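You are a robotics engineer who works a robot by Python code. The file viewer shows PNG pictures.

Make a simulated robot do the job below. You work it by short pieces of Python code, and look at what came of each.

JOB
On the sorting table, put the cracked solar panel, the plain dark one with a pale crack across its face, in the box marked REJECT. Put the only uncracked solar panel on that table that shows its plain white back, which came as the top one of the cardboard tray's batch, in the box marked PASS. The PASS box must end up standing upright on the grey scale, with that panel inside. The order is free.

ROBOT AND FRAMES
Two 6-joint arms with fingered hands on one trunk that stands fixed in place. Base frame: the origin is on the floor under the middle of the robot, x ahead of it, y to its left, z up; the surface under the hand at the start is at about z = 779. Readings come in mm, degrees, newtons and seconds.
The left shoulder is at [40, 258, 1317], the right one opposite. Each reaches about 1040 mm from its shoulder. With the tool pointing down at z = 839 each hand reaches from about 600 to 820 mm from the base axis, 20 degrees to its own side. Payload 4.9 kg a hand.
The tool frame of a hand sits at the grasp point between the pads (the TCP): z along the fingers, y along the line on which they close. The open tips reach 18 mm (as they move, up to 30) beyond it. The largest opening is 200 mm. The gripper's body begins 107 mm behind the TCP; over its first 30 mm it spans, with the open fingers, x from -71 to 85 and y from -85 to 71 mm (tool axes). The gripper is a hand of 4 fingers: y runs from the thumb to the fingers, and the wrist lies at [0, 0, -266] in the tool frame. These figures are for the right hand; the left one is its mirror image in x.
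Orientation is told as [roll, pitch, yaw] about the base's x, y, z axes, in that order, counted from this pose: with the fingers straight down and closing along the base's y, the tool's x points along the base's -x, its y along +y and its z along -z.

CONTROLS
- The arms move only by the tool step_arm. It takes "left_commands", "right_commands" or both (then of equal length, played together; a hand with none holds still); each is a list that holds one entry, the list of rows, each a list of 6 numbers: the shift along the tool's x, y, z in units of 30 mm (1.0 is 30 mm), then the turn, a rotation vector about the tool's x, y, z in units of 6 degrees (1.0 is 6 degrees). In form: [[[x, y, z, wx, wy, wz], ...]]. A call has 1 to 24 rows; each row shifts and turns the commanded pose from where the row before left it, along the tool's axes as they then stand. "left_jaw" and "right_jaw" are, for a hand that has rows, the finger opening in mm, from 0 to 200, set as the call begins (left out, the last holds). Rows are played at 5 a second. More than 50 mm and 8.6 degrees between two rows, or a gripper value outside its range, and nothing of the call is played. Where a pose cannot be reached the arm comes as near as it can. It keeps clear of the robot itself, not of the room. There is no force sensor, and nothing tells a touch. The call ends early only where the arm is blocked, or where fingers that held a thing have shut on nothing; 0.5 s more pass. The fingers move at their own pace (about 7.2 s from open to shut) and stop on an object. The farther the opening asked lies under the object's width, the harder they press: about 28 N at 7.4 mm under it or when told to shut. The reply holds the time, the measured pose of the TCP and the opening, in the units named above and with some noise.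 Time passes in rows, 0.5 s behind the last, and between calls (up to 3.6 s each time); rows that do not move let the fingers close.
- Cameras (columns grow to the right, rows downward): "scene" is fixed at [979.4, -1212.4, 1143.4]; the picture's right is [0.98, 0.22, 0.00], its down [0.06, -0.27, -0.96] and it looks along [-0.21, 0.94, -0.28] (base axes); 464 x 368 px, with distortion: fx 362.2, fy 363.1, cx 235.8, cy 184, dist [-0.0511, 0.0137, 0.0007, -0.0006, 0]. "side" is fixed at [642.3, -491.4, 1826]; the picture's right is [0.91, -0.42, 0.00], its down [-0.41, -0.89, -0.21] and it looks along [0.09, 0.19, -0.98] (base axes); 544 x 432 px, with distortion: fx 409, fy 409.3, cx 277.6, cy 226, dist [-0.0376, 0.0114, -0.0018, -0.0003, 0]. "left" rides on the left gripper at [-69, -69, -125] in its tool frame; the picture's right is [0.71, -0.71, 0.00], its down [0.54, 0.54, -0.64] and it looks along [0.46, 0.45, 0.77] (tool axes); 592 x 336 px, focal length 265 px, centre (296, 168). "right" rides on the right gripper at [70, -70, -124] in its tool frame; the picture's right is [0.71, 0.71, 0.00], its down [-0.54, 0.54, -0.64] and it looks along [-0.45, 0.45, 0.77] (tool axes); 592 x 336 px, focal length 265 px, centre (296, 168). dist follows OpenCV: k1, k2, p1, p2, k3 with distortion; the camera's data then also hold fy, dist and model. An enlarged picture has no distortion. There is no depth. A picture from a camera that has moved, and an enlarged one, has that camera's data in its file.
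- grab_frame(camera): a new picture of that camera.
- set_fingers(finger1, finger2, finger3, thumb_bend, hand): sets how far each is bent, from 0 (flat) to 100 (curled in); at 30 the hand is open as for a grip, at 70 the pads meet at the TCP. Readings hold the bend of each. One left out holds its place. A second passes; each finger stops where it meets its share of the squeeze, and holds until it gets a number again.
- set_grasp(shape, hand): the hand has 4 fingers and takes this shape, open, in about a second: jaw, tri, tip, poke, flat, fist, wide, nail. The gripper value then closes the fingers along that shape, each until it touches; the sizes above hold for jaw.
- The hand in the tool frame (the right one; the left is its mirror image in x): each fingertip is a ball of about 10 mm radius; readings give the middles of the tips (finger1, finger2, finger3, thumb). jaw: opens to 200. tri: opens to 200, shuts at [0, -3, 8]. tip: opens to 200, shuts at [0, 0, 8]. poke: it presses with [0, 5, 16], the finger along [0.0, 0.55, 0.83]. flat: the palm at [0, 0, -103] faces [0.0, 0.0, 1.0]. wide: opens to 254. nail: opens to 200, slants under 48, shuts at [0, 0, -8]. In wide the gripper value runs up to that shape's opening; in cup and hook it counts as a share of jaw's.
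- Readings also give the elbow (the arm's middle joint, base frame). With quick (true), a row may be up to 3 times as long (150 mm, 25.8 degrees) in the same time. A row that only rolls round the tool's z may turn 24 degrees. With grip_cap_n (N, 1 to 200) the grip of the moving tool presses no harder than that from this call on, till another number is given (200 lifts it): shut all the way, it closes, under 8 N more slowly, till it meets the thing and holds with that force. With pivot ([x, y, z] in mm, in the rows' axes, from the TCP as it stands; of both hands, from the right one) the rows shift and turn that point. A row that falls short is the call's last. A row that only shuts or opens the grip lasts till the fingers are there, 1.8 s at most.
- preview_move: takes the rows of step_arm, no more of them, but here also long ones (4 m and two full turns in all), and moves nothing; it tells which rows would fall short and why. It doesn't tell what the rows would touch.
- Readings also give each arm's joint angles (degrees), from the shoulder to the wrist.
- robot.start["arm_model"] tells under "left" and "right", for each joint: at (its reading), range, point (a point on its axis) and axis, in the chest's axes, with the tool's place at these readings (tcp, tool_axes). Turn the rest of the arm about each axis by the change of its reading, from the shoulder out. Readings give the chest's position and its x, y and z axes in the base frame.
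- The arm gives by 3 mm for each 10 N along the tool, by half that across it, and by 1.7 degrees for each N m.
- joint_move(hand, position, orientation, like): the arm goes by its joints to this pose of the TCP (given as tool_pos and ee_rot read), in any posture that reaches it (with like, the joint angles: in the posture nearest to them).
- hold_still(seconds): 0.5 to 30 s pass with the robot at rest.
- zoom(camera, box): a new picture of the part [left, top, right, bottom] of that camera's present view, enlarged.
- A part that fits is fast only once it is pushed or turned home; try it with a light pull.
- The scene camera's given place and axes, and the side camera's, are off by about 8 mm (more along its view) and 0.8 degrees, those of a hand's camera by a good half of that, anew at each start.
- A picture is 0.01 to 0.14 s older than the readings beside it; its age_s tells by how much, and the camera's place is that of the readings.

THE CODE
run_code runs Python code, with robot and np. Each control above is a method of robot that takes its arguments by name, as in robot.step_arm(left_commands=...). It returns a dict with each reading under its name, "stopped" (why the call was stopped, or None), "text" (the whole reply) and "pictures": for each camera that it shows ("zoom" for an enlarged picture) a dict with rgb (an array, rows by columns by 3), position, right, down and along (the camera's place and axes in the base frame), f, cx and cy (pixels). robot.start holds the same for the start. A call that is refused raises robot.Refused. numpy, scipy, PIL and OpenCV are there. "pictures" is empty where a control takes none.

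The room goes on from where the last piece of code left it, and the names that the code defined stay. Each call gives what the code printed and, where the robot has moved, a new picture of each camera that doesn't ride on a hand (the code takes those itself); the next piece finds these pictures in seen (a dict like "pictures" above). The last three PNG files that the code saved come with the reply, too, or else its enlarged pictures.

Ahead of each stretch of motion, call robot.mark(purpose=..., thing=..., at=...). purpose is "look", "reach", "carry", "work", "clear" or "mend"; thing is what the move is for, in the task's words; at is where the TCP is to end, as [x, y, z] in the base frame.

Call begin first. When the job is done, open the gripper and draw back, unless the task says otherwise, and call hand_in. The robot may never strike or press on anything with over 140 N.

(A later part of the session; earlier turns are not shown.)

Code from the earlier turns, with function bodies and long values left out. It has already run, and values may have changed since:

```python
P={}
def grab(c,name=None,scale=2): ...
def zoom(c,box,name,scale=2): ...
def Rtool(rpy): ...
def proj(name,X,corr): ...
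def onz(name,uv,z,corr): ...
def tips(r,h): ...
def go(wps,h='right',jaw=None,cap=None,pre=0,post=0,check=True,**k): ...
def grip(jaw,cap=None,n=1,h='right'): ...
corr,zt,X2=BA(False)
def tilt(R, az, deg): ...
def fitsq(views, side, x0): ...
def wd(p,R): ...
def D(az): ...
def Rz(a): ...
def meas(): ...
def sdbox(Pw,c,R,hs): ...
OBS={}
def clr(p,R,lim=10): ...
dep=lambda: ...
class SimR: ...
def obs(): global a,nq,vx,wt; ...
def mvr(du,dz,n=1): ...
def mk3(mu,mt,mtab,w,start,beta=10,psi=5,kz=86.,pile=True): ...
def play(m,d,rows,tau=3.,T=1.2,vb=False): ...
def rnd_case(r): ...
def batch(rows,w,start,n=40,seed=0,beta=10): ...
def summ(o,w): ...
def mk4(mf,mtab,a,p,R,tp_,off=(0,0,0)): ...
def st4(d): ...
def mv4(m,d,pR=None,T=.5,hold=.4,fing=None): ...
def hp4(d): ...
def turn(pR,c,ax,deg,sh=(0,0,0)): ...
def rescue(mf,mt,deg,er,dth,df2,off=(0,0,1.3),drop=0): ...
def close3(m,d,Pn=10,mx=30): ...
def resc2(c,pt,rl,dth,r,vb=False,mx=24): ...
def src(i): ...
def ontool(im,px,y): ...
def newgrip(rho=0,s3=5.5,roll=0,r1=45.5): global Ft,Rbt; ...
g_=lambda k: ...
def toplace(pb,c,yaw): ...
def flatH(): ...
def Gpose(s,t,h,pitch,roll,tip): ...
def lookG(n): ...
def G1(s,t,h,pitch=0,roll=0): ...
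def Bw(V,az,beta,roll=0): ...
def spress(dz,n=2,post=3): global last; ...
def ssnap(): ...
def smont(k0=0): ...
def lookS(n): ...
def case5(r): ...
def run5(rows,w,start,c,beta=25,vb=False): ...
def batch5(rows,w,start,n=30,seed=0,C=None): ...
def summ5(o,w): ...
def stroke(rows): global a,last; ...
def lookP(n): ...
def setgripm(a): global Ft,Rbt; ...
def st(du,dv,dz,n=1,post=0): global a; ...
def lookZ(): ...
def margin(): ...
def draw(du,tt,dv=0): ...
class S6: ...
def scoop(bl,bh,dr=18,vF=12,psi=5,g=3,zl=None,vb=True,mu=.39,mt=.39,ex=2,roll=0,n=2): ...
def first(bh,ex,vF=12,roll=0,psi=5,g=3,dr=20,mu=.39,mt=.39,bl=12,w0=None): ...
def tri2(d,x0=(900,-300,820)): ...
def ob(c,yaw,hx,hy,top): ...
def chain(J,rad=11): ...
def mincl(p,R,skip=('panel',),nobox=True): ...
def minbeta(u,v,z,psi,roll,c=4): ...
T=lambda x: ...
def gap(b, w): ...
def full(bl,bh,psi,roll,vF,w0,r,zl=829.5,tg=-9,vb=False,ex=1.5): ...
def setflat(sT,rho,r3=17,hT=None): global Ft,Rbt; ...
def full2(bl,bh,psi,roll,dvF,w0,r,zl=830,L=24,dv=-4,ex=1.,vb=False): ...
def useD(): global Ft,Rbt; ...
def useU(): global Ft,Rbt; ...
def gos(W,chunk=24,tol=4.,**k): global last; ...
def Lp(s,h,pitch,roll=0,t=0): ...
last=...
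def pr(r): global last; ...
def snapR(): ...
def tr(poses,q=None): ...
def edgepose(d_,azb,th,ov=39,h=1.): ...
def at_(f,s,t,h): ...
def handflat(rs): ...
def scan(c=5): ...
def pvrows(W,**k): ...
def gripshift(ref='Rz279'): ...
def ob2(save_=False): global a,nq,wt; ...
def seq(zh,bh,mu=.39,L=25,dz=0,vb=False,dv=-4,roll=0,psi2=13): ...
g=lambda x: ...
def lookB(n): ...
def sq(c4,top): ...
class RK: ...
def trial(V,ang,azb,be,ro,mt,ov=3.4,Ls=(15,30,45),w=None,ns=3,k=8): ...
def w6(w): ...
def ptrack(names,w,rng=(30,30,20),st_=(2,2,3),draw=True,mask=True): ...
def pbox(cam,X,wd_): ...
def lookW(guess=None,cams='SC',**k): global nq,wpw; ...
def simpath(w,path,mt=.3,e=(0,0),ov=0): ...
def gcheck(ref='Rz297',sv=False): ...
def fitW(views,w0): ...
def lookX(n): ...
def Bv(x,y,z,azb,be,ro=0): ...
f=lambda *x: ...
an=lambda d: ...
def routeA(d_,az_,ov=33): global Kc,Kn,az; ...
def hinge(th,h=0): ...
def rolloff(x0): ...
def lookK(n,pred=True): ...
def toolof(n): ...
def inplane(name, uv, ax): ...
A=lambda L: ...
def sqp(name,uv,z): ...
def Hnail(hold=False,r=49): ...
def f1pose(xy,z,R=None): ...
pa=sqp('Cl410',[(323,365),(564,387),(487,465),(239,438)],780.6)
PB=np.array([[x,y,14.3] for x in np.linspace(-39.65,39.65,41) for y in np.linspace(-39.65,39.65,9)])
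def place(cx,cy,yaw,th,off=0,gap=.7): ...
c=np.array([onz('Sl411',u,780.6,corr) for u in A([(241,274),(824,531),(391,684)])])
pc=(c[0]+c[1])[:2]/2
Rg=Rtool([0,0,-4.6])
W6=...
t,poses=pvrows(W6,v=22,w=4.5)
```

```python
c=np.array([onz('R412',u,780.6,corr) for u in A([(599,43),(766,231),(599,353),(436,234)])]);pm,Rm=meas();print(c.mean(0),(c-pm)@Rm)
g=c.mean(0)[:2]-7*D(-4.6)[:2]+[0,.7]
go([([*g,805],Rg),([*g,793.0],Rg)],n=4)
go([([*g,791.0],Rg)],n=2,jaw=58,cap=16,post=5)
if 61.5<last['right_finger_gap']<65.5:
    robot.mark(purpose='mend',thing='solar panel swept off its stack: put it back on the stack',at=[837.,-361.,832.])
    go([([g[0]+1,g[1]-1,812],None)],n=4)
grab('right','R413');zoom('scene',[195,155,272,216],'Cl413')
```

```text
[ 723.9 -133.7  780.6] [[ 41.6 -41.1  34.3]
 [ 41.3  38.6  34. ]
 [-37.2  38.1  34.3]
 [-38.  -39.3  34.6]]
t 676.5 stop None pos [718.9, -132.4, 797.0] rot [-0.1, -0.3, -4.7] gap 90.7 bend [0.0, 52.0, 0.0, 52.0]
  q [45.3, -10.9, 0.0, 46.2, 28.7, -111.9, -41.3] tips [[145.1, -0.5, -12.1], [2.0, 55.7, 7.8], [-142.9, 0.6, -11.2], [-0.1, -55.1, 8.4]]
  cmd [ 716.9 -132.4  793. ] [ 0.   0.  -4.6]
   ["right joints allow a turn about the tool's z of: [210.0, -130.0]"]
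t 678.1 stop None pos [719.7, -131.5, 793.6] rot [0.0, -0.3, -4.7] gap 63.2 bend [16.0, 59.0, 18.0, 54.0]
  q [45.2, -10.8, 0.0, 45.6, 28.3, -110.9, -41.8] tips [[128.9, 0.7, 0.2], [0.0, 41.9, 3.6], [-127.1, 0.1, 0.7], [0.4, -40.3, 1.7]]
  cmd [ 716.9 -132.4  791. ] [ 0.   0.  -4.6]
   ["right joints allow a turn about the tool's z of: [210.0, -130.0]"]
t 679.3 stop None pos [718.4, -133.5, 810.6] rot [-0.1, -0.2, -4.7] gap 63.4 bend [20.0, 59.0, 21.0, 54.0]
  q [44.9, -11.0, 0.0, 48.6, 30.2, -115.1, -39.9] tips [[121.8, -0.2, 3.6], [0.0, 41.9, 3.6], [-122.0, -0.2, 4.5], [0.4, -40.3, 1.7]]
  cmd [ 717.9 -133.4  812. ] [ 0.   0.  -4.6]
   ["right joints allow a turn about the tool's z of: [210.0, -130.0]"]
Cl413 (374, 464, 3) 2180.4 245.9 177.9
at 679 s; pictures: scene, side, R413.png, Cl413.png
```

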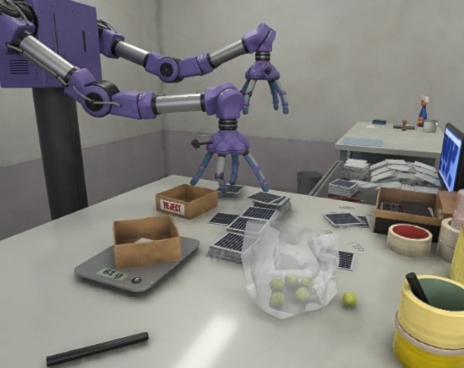

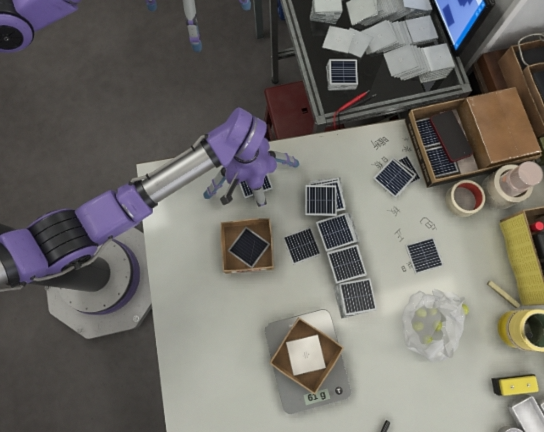

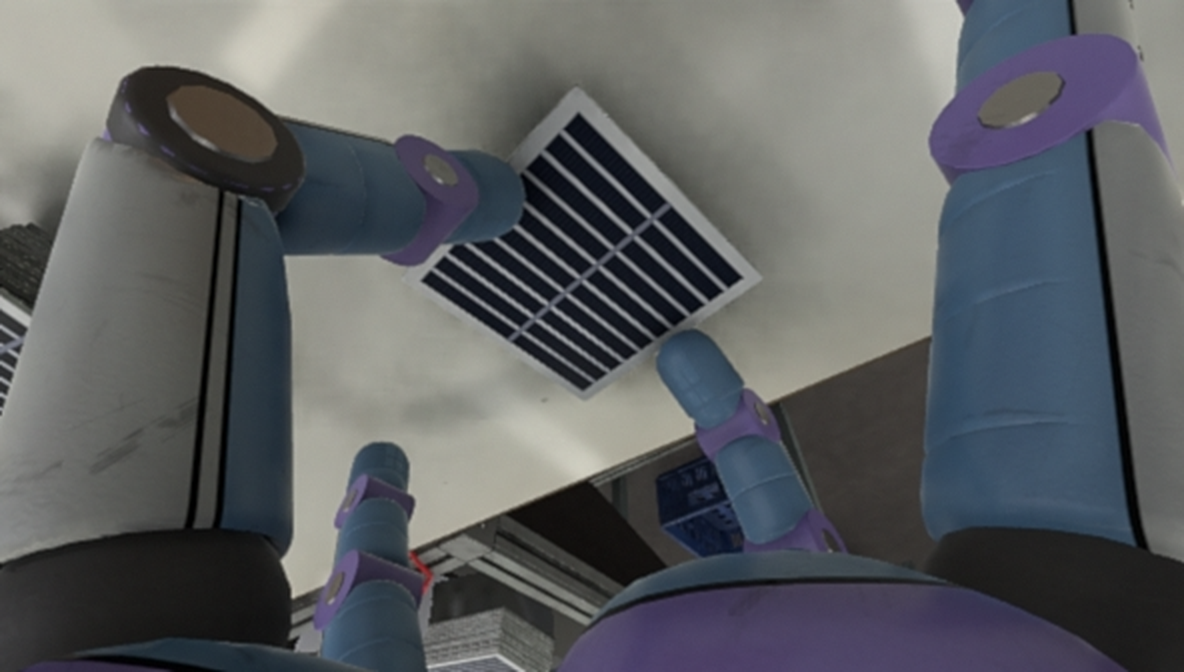

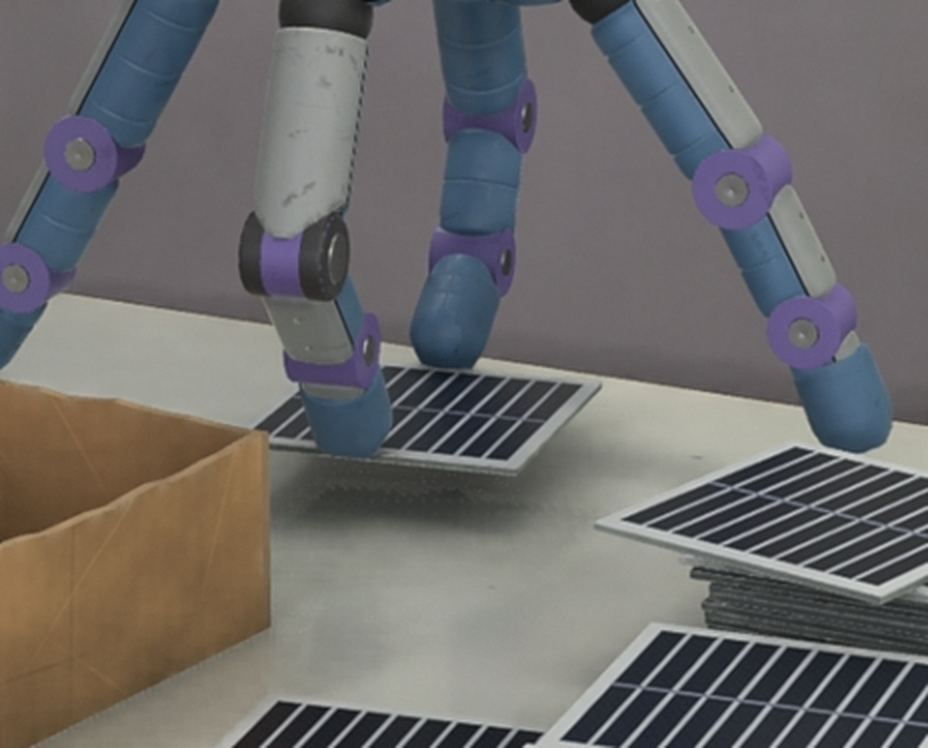

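```python
r=robot.grab_frame(camera='right');print(r.get('right_fingertips'),r.get('right_bend'))
pm,Rm=meas();cf,e=fitsq({'R413':A([(578,85),(763,278),(585,400),(404,282)])},79.3,[724,-133,798]);print((cf-pm)@Rm,e)
H=Hnail(True);H['panel']=np.c_[PB-[5,0,0],np.zeros(len(PB))]
pP,RP,d=place(844,-363,0,14.5,5);print(pP,wd(pP,RP),d,clr(pP,RP))
W7=[(np.array([722,-138,872.]),tilt(Rtool([0,0,-4]),-4,1)),(np.array([770,-250,888.]),tilt(Rtool([0,0,-2]),-2,6)),(pP+[-3,2,48],tilt(Rtool([0,0,0]),0,13.5)),(pP+[0,0,12],RP)]
t,poses=pvrows(W7+[(pP,RP)],v=22,w=4);print(t,[clr(p,R,14) for p,R in poses]);Q,e=tr(poses);print(Q[::2],np.abs(np.diff(Q,axis=0)).max(0))
H=Hnail(r=47);print(clr(pP,RP))
```

```text
None None
[[ 33.4 -42.6  12.8]
 [ 33.7  36.7  13.6]
 [-45.6  37.   13.8]
 [-45.9 -42.3  13. ]] 4.878006779783901
[ 835.6 -363.   832.5] 770.7780571964756 6.0 {'s2/panel': 2.7, 's3/panel': 0.7, 'tab/f1': 7.6, 's1t/f2': 9.0, 's1t/panel': 6.0, 'loose/f1': 5.3}
every row is in reach [{}, {}, {}, {}, {}, {}, {}, {}, {}, {}, {}, {}, {}, {}, {}, {}, {}, {'s2/panel': 10.8, 's3/panel': 8.7, 's1t/f2': 13.7, 's1t/panel': 12.9, 'loose/f1': 13.8}, {'s2/f2': 11.3, 's2/panel': 2.7, 's3/f4': 10.0, 's3/panel': 0.7, 'tab/f1': 7.6, 's1t/f2': 9.0, 's1t/panel': 6.0, 'loose/f1': 5.3, 's1m/f2': 13.5}]
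[[  45.   -10.9    0.    49.9   31.5 -117.1  -39.2]
 [  45.3  -11.     0.    54.4   35.  -123.5  -36.4]
 [  46.3   -9.     0.    56.    37.4 -125.3  -37.4]
 [  47.6   -5.4    0.    54.9   38.4 -122.7  -41.5]
 [  49.2   -2.     0.    53.    39.  -119.4  -46. ]
 [  51.2    1.3    0.    49.4   38.2 -113.8  -51.8]
 [  53.8    4.3    0.    44.    36.8 -106.4  -58.4]
 [  57.4    7.     0.    36.5   34.9  -98.   -65.5]
 [  60.1    8.1    0.    27.5   31.6  -87.9  -71.7]
 [  62.5    7.9    0.    19.6   28.7  -80.4  -75.2]] [1.9 1.8 0.  4.5 2.  5.3 3.6]
{'s2/f2': 5.5, 's3/f4': 4.2, 'rej/f1': 2.2, 's1t/f2': 1.8, 's1m/f2': 6.2}
at 679 s; pictures: scene, side
```

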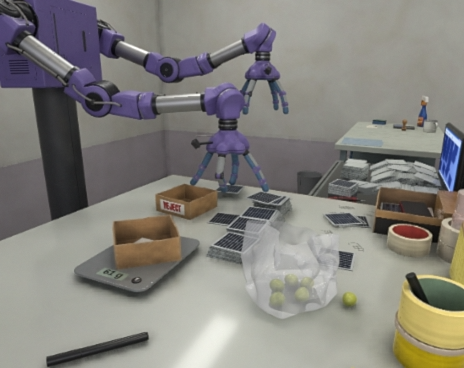

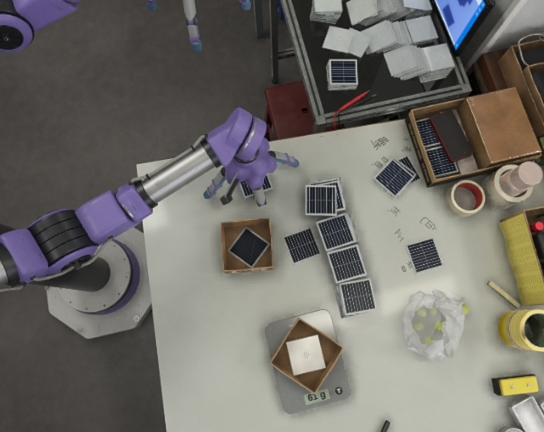

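```python
pP=pP+[0,1,0];W7[-1]=(pP+[0,0,9],RP)
go(W7,v=22,w=4)
grab('right','R414');zoom('scene',[190,175,290,255],'Cl414')
```

```text
t 683.4 stop None pos [834.8, -363.0, 843.5] rot [-0.2, -14.6, -0.1] gap 63.2 bend [20.0, 59.0, 27.0, 54.0]
  q [60.3, 7.9, 0.0, 25.1, 29.8, -84.3, -73.0] tips [[121.8, -0.2, 3.6], [0.0, 41.9, 3.6], [-114.4, -0.4, 5.4], [0.4, -40.3, 1.5]]
  cmd [ 835.6 -362.   841.5] [  0.  -14.5   0. ]
   ["right joints allow a turn about the tool's z of: [240.0, -90.0]"]
Cl414 (374, 464, 3) 1676.8 212.2 43.3
at 683 s; pictures: scene, side, R414.png, Cl414.png
```

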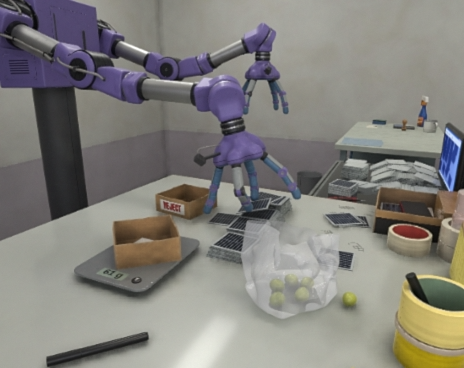

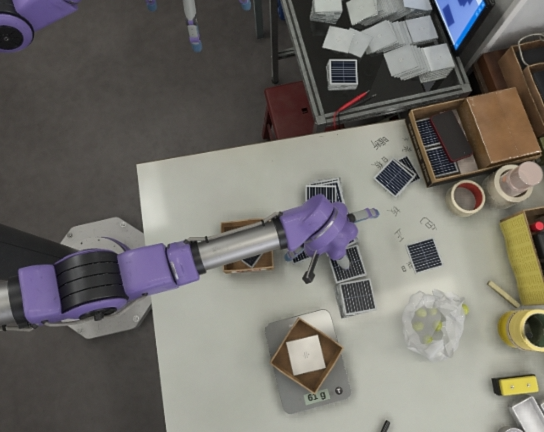

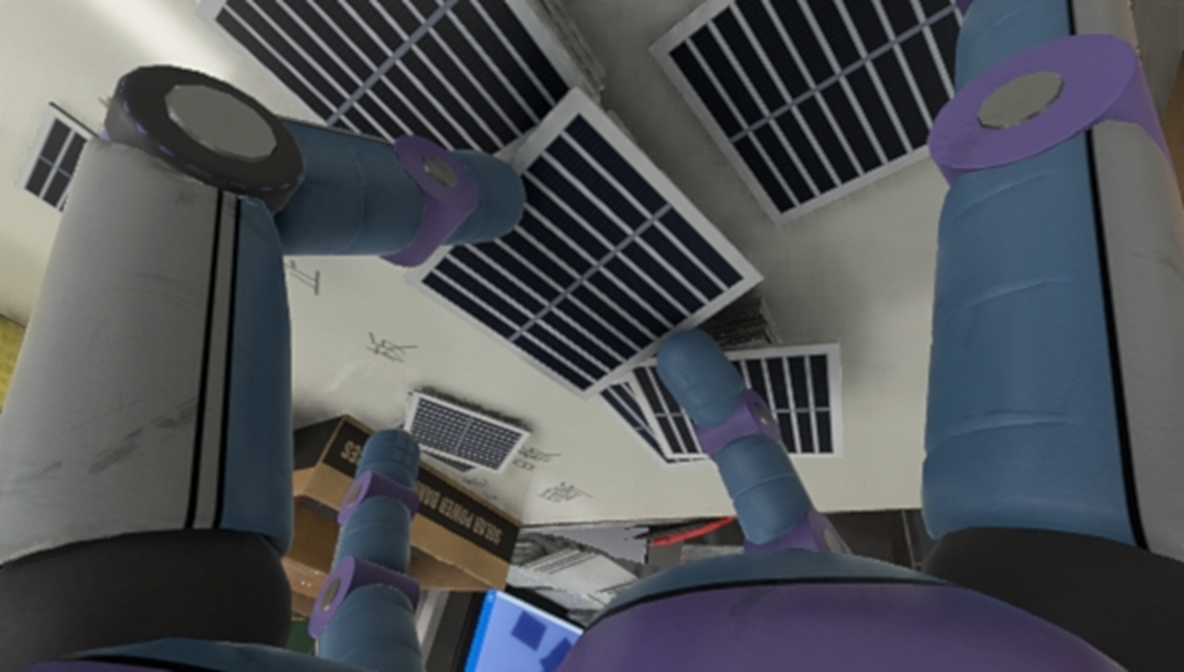

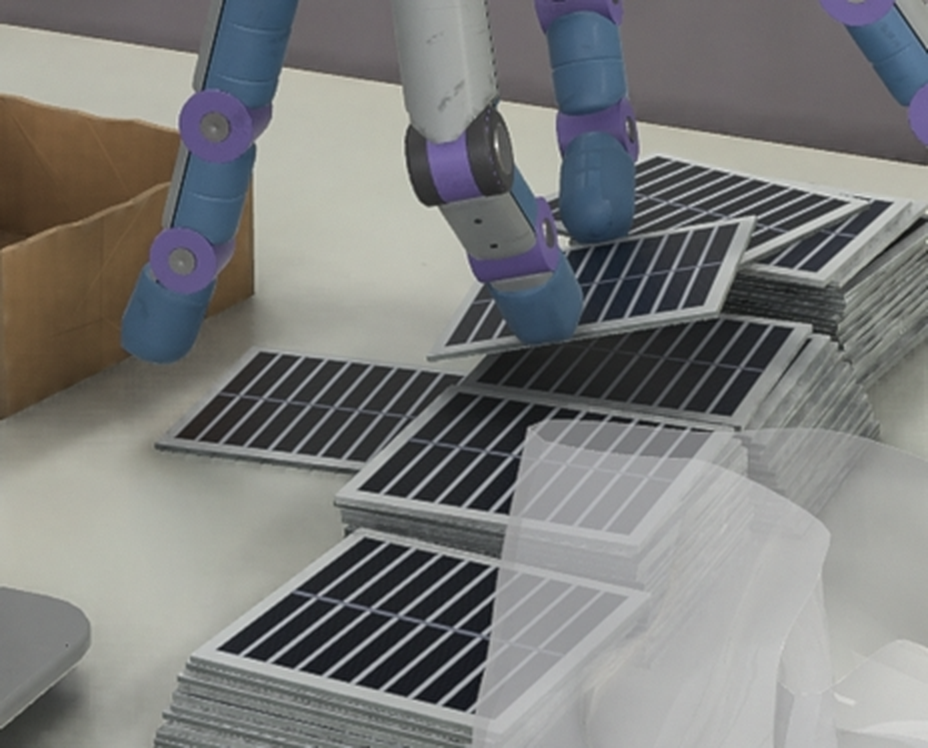

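```python
go([(pP+[.5,.5,-1.5],RP)],n=3)
grip(72,n=2)
go([(pP+[2,-1,22],tilt(Rtool([0,0,0]),0,17))],n=3,jaw=78)
grab('right','R415');zoom('scene',[190,175,290,255],'Cl415')
```

```text
t 684.3 stop None pos [836.2, -361.9, 832.2] rot [-0.2, -14.6, -0.1] gap 63.2 bend [20.0, 58.0, 27.0, 54.0]
  q [62.4, 7.8, 0.0, 19.7, 28.1, -80.2, -74.8] tips [[121.8, -0.2, 3.6], [0.0, 41.9, 3.6], [-114.4, -0.4, 5.4], [0.4, -40.3, 1.5]]
  cmd [ 836.1 -361.5  831. ] [  0.  -14.5   0. ]
   ["right joints allow a turn about the tool's z of: [240.0, -90.0]"]
t 685.3 stop None pos [836.3, -361.7, 832.1] rot [-0.2, -14.6, -0.1] gap 72.3 bend [0.0, 56.0, 12.0, 56.0]
  q [62.3, 7.8, 0.0, 19.8, 28.1, -80.2, -74.8] tips [[138.6, 0.3, -7.1], [0.1, 46.9, 8.4], [-136.1, 0.0, -5.9], [-1.3, -45.8, 7.5]]
  cmd [ 836.1 -361.5  831. ] [  0.  -14.5   0. ]
   ["right joints allow a turn about the tool's z of: [240.0, -90.0]"]
t 686.4 stop None pos [837.4, -364.1, 854.9] rot [-0.6, -17.0, 0.0] gap 77.0 bend [0.0, 54.0, 0.0, 55.0]
  q [56.0, 8.2, 0.0, 34.4, 31.8, -87.8, -71.2] tips [[138.6, 0.3, -7.1], [0.3, 49.2, 8.6], [-146.7, 0.2, -13.4], [-0.6, -48.8, 7.7]]
  cmd [ 837.6 -363.   854.5] [  0. -17.   0.]
   ["right joints allow a turn about the tool's z of: [240.0, -100.0]"]
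Cl415 (374, 464, 3) 1676.8 212.2 43.3
at 686 s; pictures: scene, side, R415.png, Cl415.png
```

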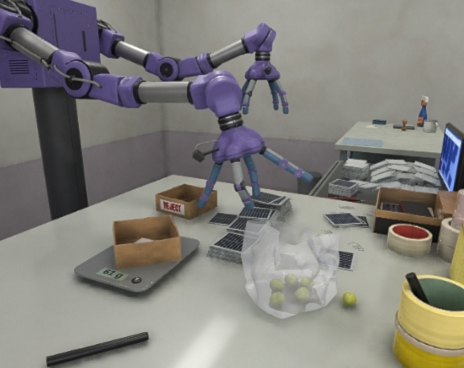

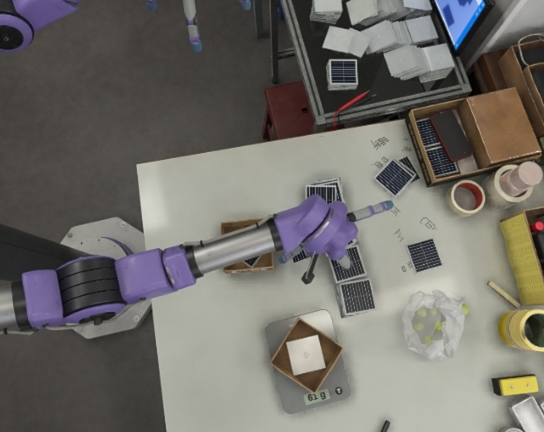

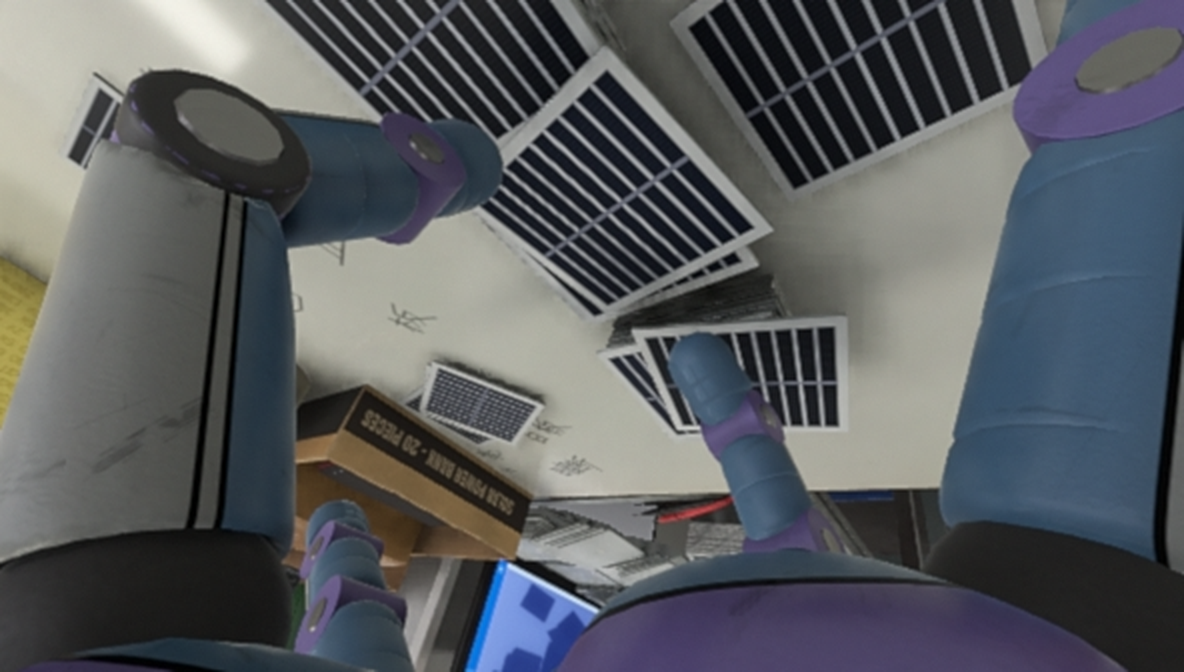

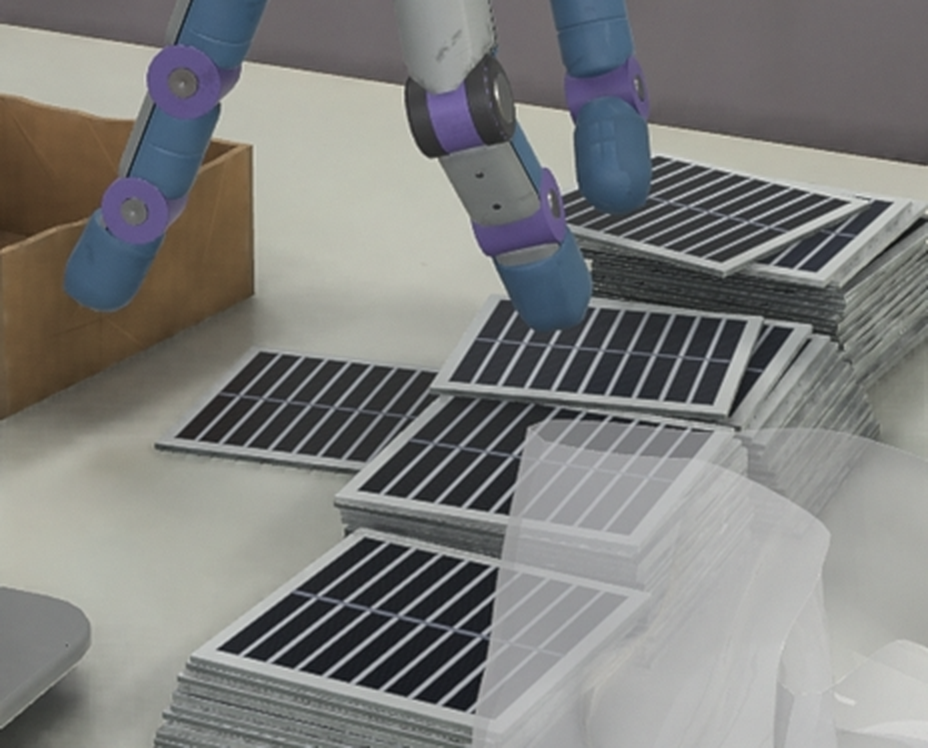

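```python
pl1=[tri2({'R415':u,'Cl415':v})[0] for u,v in zip(A([(606,46),(774,231),(598,320)]),A([(431,386),(493,296),(762,317)]))];print(pl1,(pl1[0]+pl1[2])/2)
c1=(pl1[0]+pl1[2])/2;OBS['s2n']=(np.array([c1[0],c1[1],c1[2]-1]),Rz(np.degrees(np.arctan2(*(pl1[2]-pl1[1])[1::-1]))),np.array([39.7,39.7,1.6]))
lo=np.array([onz('R415',u,780.6,corr) for u in A([(670,21),(792,199),(1049,67)])]);a1=(lo[0]+lo[2])[:2]/2;print(lo,a1);a1=a1+[0,8]
H=Hnail()
W8=[f1pose(a1+[-12,-4],812,tilt(Rtool([0,0,-7]),-7,32)),f1pose(a1,800)]
W9=[f1pose(a1+[1,0],786.5),f1pose([772,-295],786.5),f1pose([772,-240],786.5),f1pose([768,-195],786.5),f1pose([748,-125],786.5)]
t,poses=pvrows(W8+W9,v=20,w=4);print(t,[{k:v for k,v in clr(p,R,10).items() if k not in('tab/f1','loose/f1')} for p,R in poses])
robot.mark(purpose='mend',thing='second solar panel swept off its stack: slide it out to where it can be gripped',at=W9[-1][0].round().tolist())
go(W8+W9[:1],v=18,w=4)
go(W9[1:],v=20)
print(tips(last,'right')[0]);zoom('scene',[195,155,282,225],'Cl416');zoom('side',[220,155,290,211],'Sl416')
```

```text
[array([ 807. , -402.6,  813.2]), array([ 807.2, -321.3,  809.8]), array([ 887. , -327.6,  813.5])] [ 847.  -365.1  813.3]
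[[ 801.9 -388.8  780.6]
 [ 807.7 -309.3  780.6]
 [ 728.9 -306.9  780.6]] [ 765.4 -347.8]
every row is in reach [{'rej/f1': 9.0}, {}, {}, {}, {}, {}, {}, {}, {}, {}, {}, {}, {}, {}, {}, {}, {}, {}, {}]
t 688.5 stop None pos [888.9, -356.9, 859.2] rot [-0.5, -33.8, -7.5] gap 77.0 bend [0.0, 54.0, 0.0, 55.0]
  q [50.3, 6.4, 0.0, 40.7, 20.1, -67.4, -68.0] tips [[147.4, -0.4, -13.6], [0.3, 49.2, 8.6], [-146.7, 0.2, -13.4], [-0.6, -48.8, 7.7]]
  cmd [ 889.5 -357.3  857.8] [  0. -34.  -8.]
   ["right joints allow a turn about the tool's z of: [240.0, -100.0]"]
t 691.5 stop None pos [871.0, -142.0, 861.0] rot [-0.4, -33.8, -7.7] gap 77.0 bend [0.0, 54.0, 0.0, 55.0]
  q [47.3, -11.7, 0.0, 45.0, 1.3, -71.2, -51.7] tips [[146.4, 0.1, -12.4], [0.3, 49.2, 8.6], [-146.7, 0.2, -13.4], [-0.6, -48.8, 7.7]]
  cmd [ 871.1 -142.5  857.8] [  0. -34.  -8.]
   ["right joints allow a turn about the tool's z of: [220.0, -120.0]"]
[ 743.6 -124.6  789.9]
Cl416 (374, 464, 3) 1928.0 217.5 155.0
Sl416 (435, 544, 3) 3174.9 447.5 551.3
at 692 s; pictures: scene, side, Cl416.png, Sl416.png
```

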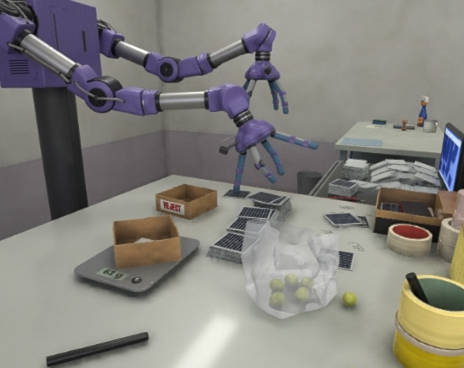

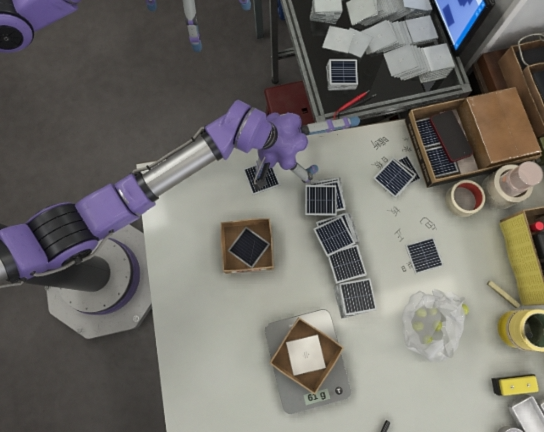

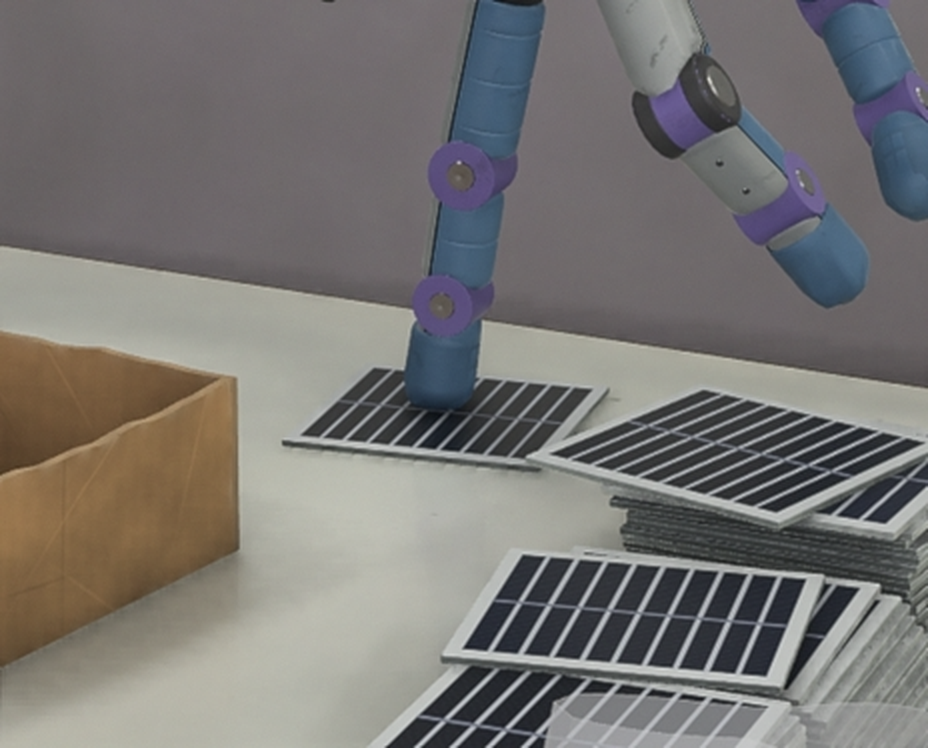

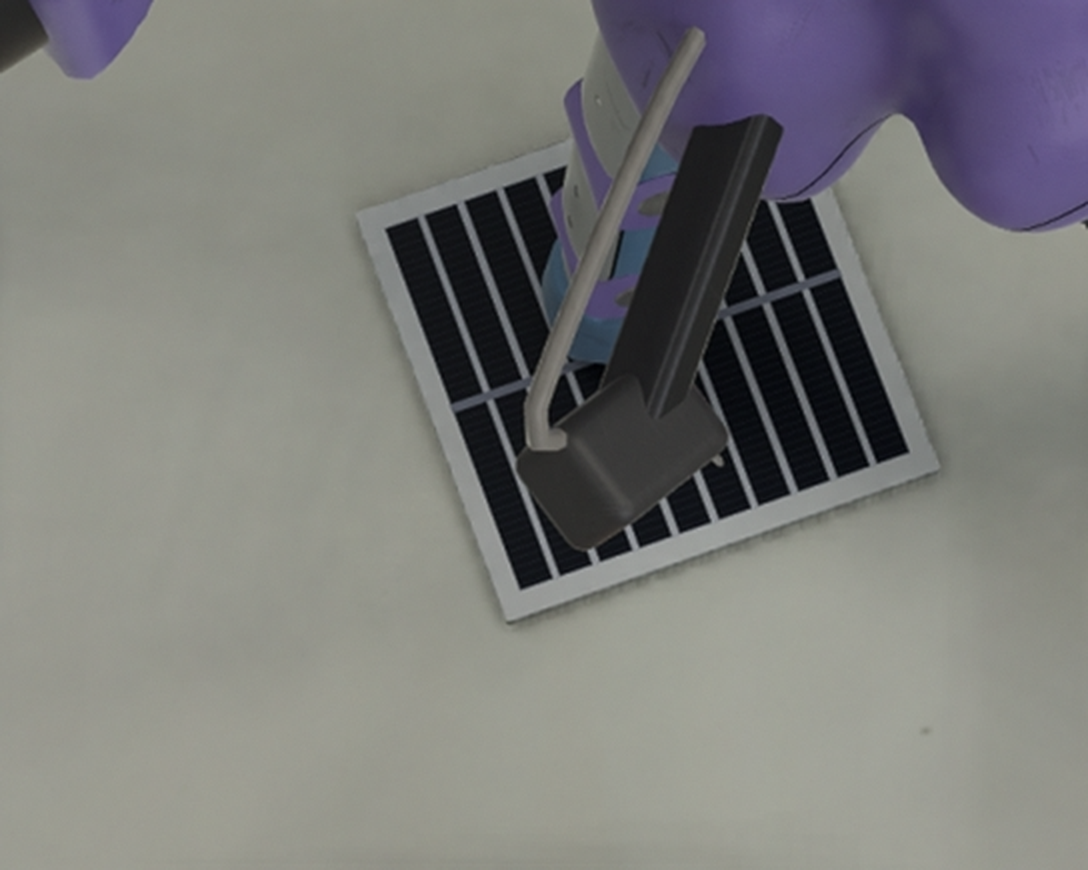

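```python
c=np.array([onz('Sl416',u,780.6,corr) for u in A([(356,213),(941,468),(509,623)])]);pc=(c[0]+c[1])[:2]/2;yw=float(np.degrees(np.arctan2(*(c[1]-c[2])[1::-1])));print(pc,yw)
OBS.pop('loose');Rg=Rtool([0,0,yw]);H=Hnail(r=55);g=pc-7*D(yw)[:2]
W6=[f1pose([746,-125],805),(np.array([795,-135,852.]),tilt(Rtool([0,0,-6]),-6,16)),(np.array([g[0]+2,g[1],828.]),Rg),(np.array([g[0],g[1],813.]),Rg)]
t,poses=pvrows(W6+[(np.array([*g,791.]),Rg)],v=22,w=4.5);print(t,[clr(p,R,12) for p,R in poses])
robot.mark(purpose='mend',thing='second solar panel swept off its stack: grip it',at=[float(g[0]),float(g[1]),792.])
go(W6,v=22,w=4.5,jaw=90)
grab('right','R417')
```

```text
[ 747.6 -130.7] -4.495460929083279
every row is in reach [{'tab/f1': 4.5}, {}, {}, {}, {}, {}, {}, {}, {}, {}, {}, {'tab/f2': 2.0, 'tab/f4': 2.0}, {'tab/f2': -5.9, 'tab/f4': -5.9}]
t 694.3 stop None pos [742.2, -132.4, 811.7] rot [-0.2, -0.4, -4.6] gap 89.0 bend [0.0, 52.0, 0.0, 52.0]
  q [51.2, -10.4, 0.0, 38.1, 28.1, -108.7, -42.3] tips [[146.4, 0.1, -12.4], [0.8, 54.6, 7.9], [-146.7, 0.2, -13.4], [0.9, -55.0, 7.6]]
  cmd [ 740.6 -130.1  813. ] [ 0.   0.  -4.5]
   ["right joints allow a turn about the tool's z of: [210.0, -130.0]"]
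at 694 s; pictures: scene, side, R417.png
```

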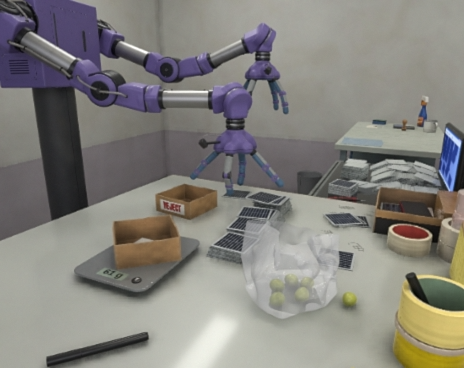

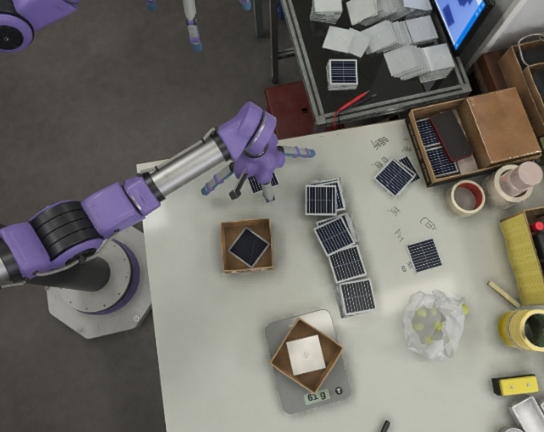

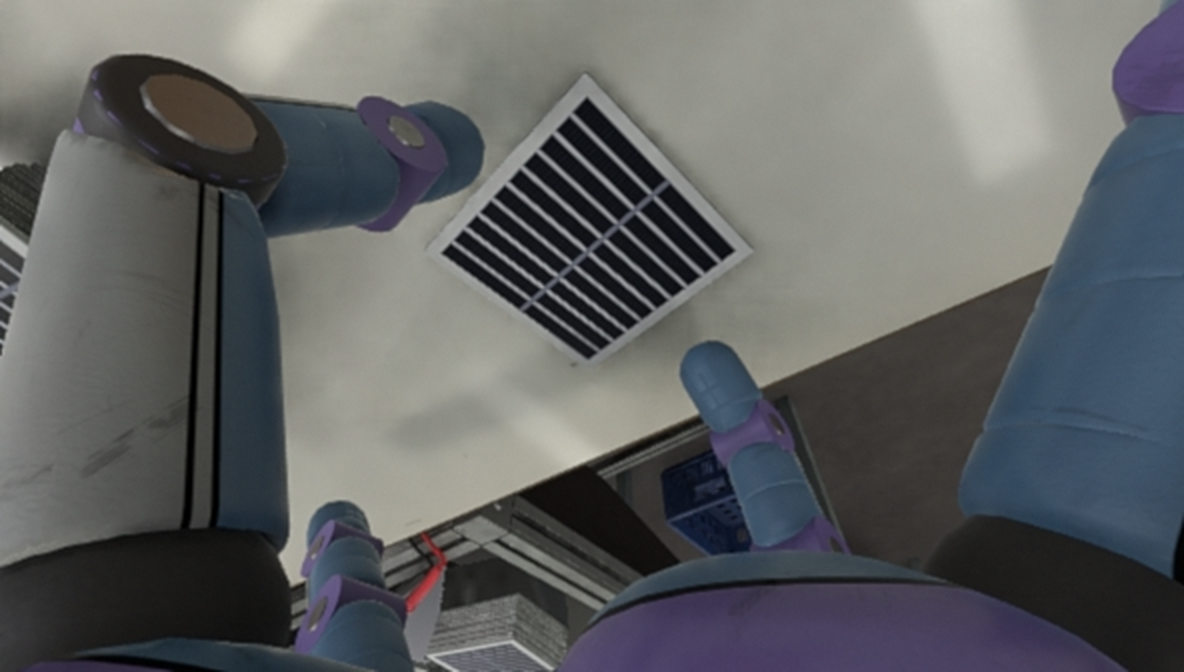

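```python
c=np.array([onz('R417',u,780.6,corr) for u in A([(585,72),(754,250),(588,370),(426,251)])]);pm,Rm=meas();print(c.mean(0),(c-pm)@Rm)
g=c.mean(0)[:2]-7*D(yw)[:2]+[0,.7]
go([([*g,793.0],Rg)],n=4)
go([([*g,791.0],Rg)],n=2,jaw=58,cap=16,post=5)
if 61.5<last['right_finger_gap']<65.5:
    robot.mark(purpose='mend',thing='second solar panel swept off its stack: put it back on the stack',at=[838.,-361.,835.])
    go([([g[0]+1,g[1]-1,812],None)],n=4)
grab('right','R418');zoom('scene',[195,155,272,216],'Cl418')
```

```text
[ 747.8 -131.   780.6] [[ 34.5 -38.1  31. ]
 [ 34.8  41.7  30.7]
 [-45.9  41.5  31.3]
 [-44.6 -37.4  31.5]]
t 695.6 stop None pos [741.2, -128.6, 798.3] rot [0.0, -0.3, -4.6] gap 90.4 bend [0.0, 52.0, 0.0, 52.0]
  q [52.5, -10.3, 0.0, 33.6, 26.5, -104.4, -44.0] tips [[146.4, 0.1, -12.4], [1.4, 54.3, 8.3], [-146.7, 0.2, -13.4], [0.9, -55.0, 7.6]]
  cmd [ 740.9 -129.8  793. ] [ 0.   0.  -4.5]
   ["right joints allow a turn about the tool's z of: [210.0, -120.0]"]
t 697.4 stop None pos [742.5, -128.4, 792.3] rot [-0.1, -0.2, -4.8] gap 63.2 bend [24.0, 58.0, 24.0, 54.0]
  q [52.8, -10.3, 0.0, 32.4, 25.9, -103.2, -44.4] tips [[119.0, -0.4, 4.6], [-0.2, 41.9, 2.3], [-119.0, 0.0, 4.2], [0.6, -40.4, 1.7]]
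  cmd [ 740.9 -129.8  791. ] [ 0.   0.  -4.5]
   ["right joints allow a turn about the tool's z of: [210.0, -120.0]"]
t 698.7 stop None pos [744.0, -129.9, 810.8] rot [-0.2, -0.2, -4.5] gap 63.2 bend [26.0, 59.0, 25.0, 54.0]
  q [52.4, -10.3, 0.0, 35.8, 27.8, -107.4, -42.7] tips [[115.8, -0.2, 6.0], [1.2, 42.4, 2.8], [-117.0, 0.3, 4.5], [0.6, -40.4, 1.7]]
  cmd [ 741.9 -130.8  812. ] [ 0.   0.  -4.5]
   ["right joints allow a turn about the tool's z of: [210.0, -130.0]"]
Cl418 (374, 464, 3) 2180.4 245.9 177.9
at 699 s; pictures: scene, side, R418.png, Cl418.png
```

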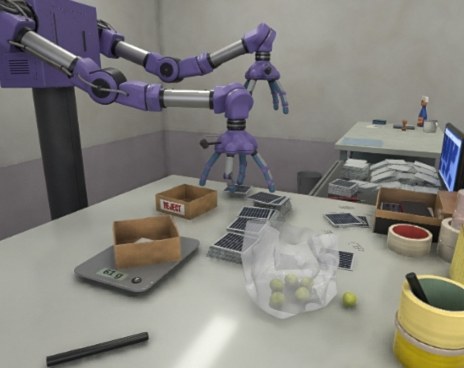

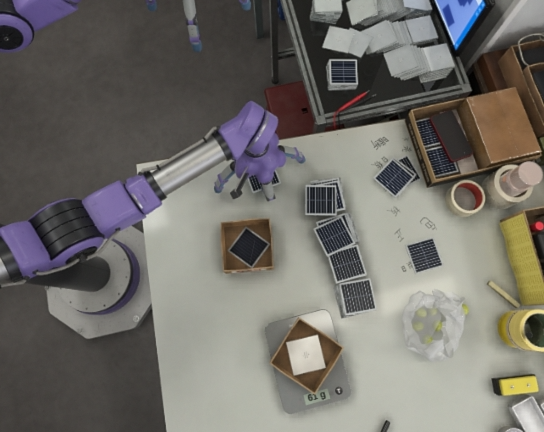

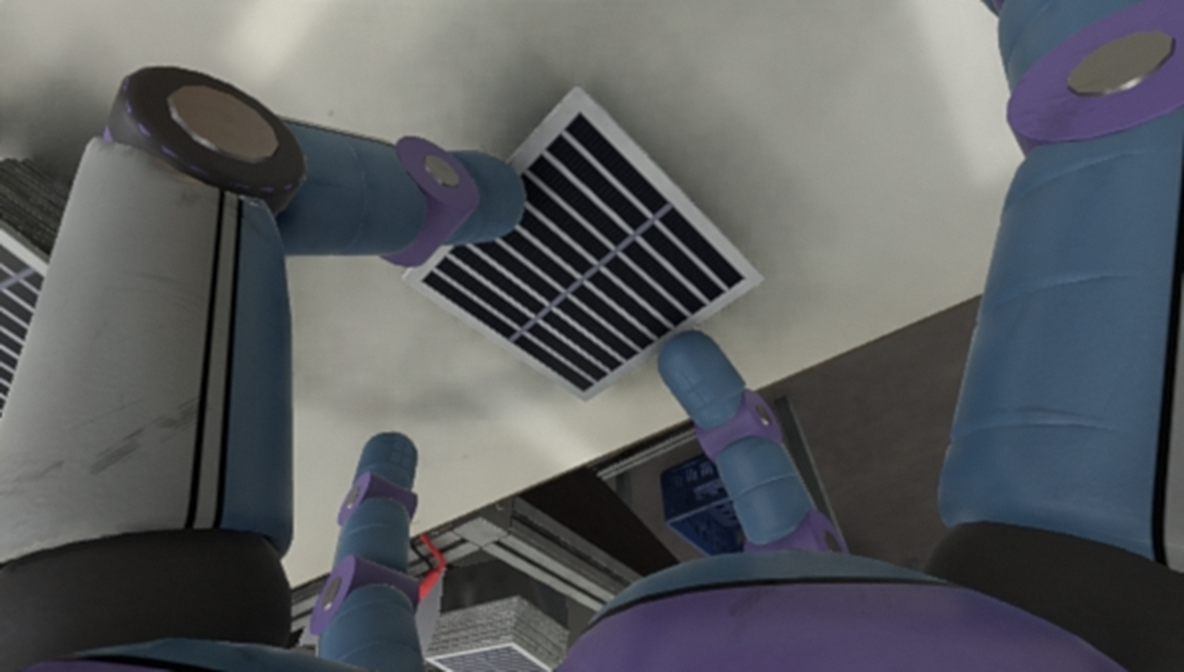

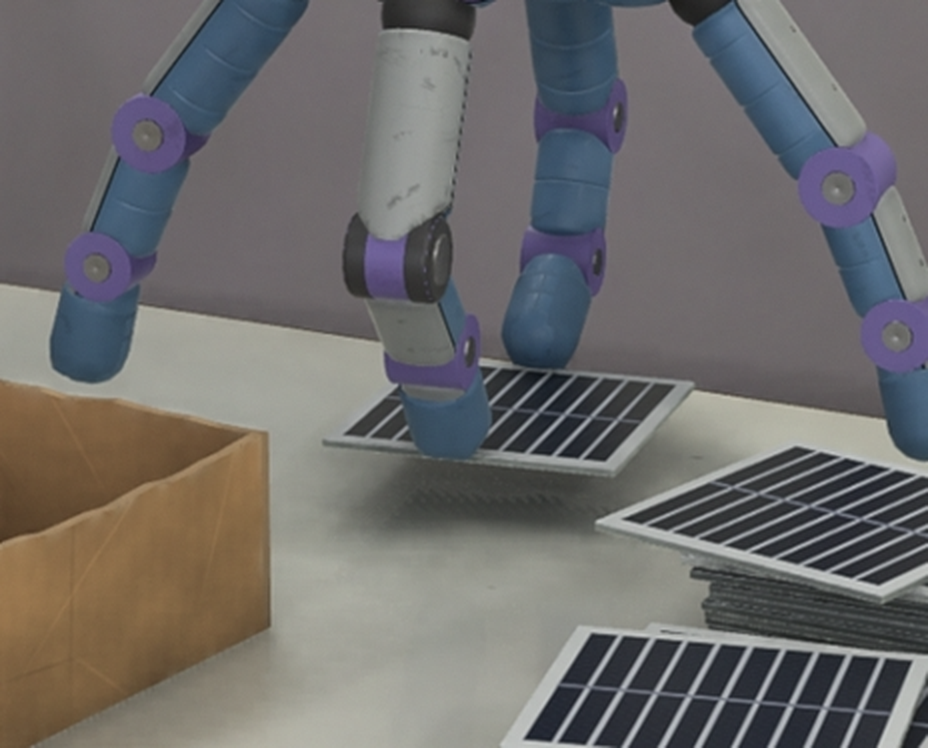

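```python
RP2=tilt(Rtool([0,0,-1]),-1,15);pP2=np.array([838.5,-360.5,835.2]);print(wd(pP2,RP2))
H=Hnail(r=47);print(clr(pP2+[0,0,1],RP2))
H=Hnail(True);H['panel']=np.c_[PB-[6,3,-1],np.zeros(len(PB))]
W7=[(np.array([743,-136,872.]),tilt(Rtool([0,0,-4]),-4,1)),(np.array([780,-250,888.]),tilt(Rtool([0,0,-2]),-2,7)),(pP2+[-3,2,46],tilt(Rtool([0,0,-1]),-1,14)),(pP2+[0,0,9],RP2)]
t,poses=pvrows(W7+[(pP2,RP2)],v=22,w=4);print(t,[clr(p,R,10) for p,R in poses])
go(W7,v=22,w=4);go([(pP2,RP2)],n=3)
grab('right','R419');zoom('scene',[190,175,290,255],'Cl419')
```

```text
770.3102737144966
{'s2/f2': 9.3, 's3/f4': 8.0, 'rej/f1': 3.5, 's1t/f2': -0.3, 's1m/f2': 4.8, 's2n/f2': 7.9, 's2n/f4': 4.4}
every row is in reach [{}, {}, {}, {}, {}, {}, {}, {}, {}, {}, {}, {}, {}, {}, {}, {}, {'s2n/panel': 6.4}, {'s2/panel': 3.5, 's3/panel': 1.7, 'tab/f1': 9.3, 's1t/f2': 7.3, 's1t/panel': 7.4, 's2n/f2': 9.6, 's2n/f4': 8.9, 's2n/panel': -1.5}]
t 702.7 stop None pos [839.7, -358.6, 843.5] rot [-0.2, -15.3, -1.1] gap 63.2 bend [26.0, 59.0, 26.0, 54.0]
  q [60.5, 7.6, 0.0, 25.1, 29.3, -83.8, -71.9] tips [[115.8, -0.2, 6.0], [-0.3, 41.7, 2.4], [-116.2, -0.1, 6.1], [0.6, -40.4, 1.7]]
  cmd [ 838.5 -360.5  844.2] [  0. -15.  -1.]
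   ["right joints allow a turn about the tool's z of: [240.0, -100.0]"]
t 703.6 stop None pos [839.7, -361.0, 835.0] rot [-0.2, -15.3, -1.1] gap 63.2 bend [26.0, 59.0, 26.0, 54.0]
  q [61.6, 7.6, 0.0, 21.6, 28.1, -80.8, -73.3] tips [[115.8, -0.2, 6.0], [-0.3, 41.7, 2.4], [-116.2, -0.1, 6.1], [0.6, -40.4, 1.7]]
  cmd [ 838.5 -360.5  835.2] [  0. -15.  -1.]
   ["right joints allow a turn about the tool's z of: [240.0, -90.0]"]
Cl419 (374, 464, 3) 1676.8 212.2 43.3
at 704 s; pictures: scene, side, R419.png, Cl419.png
```

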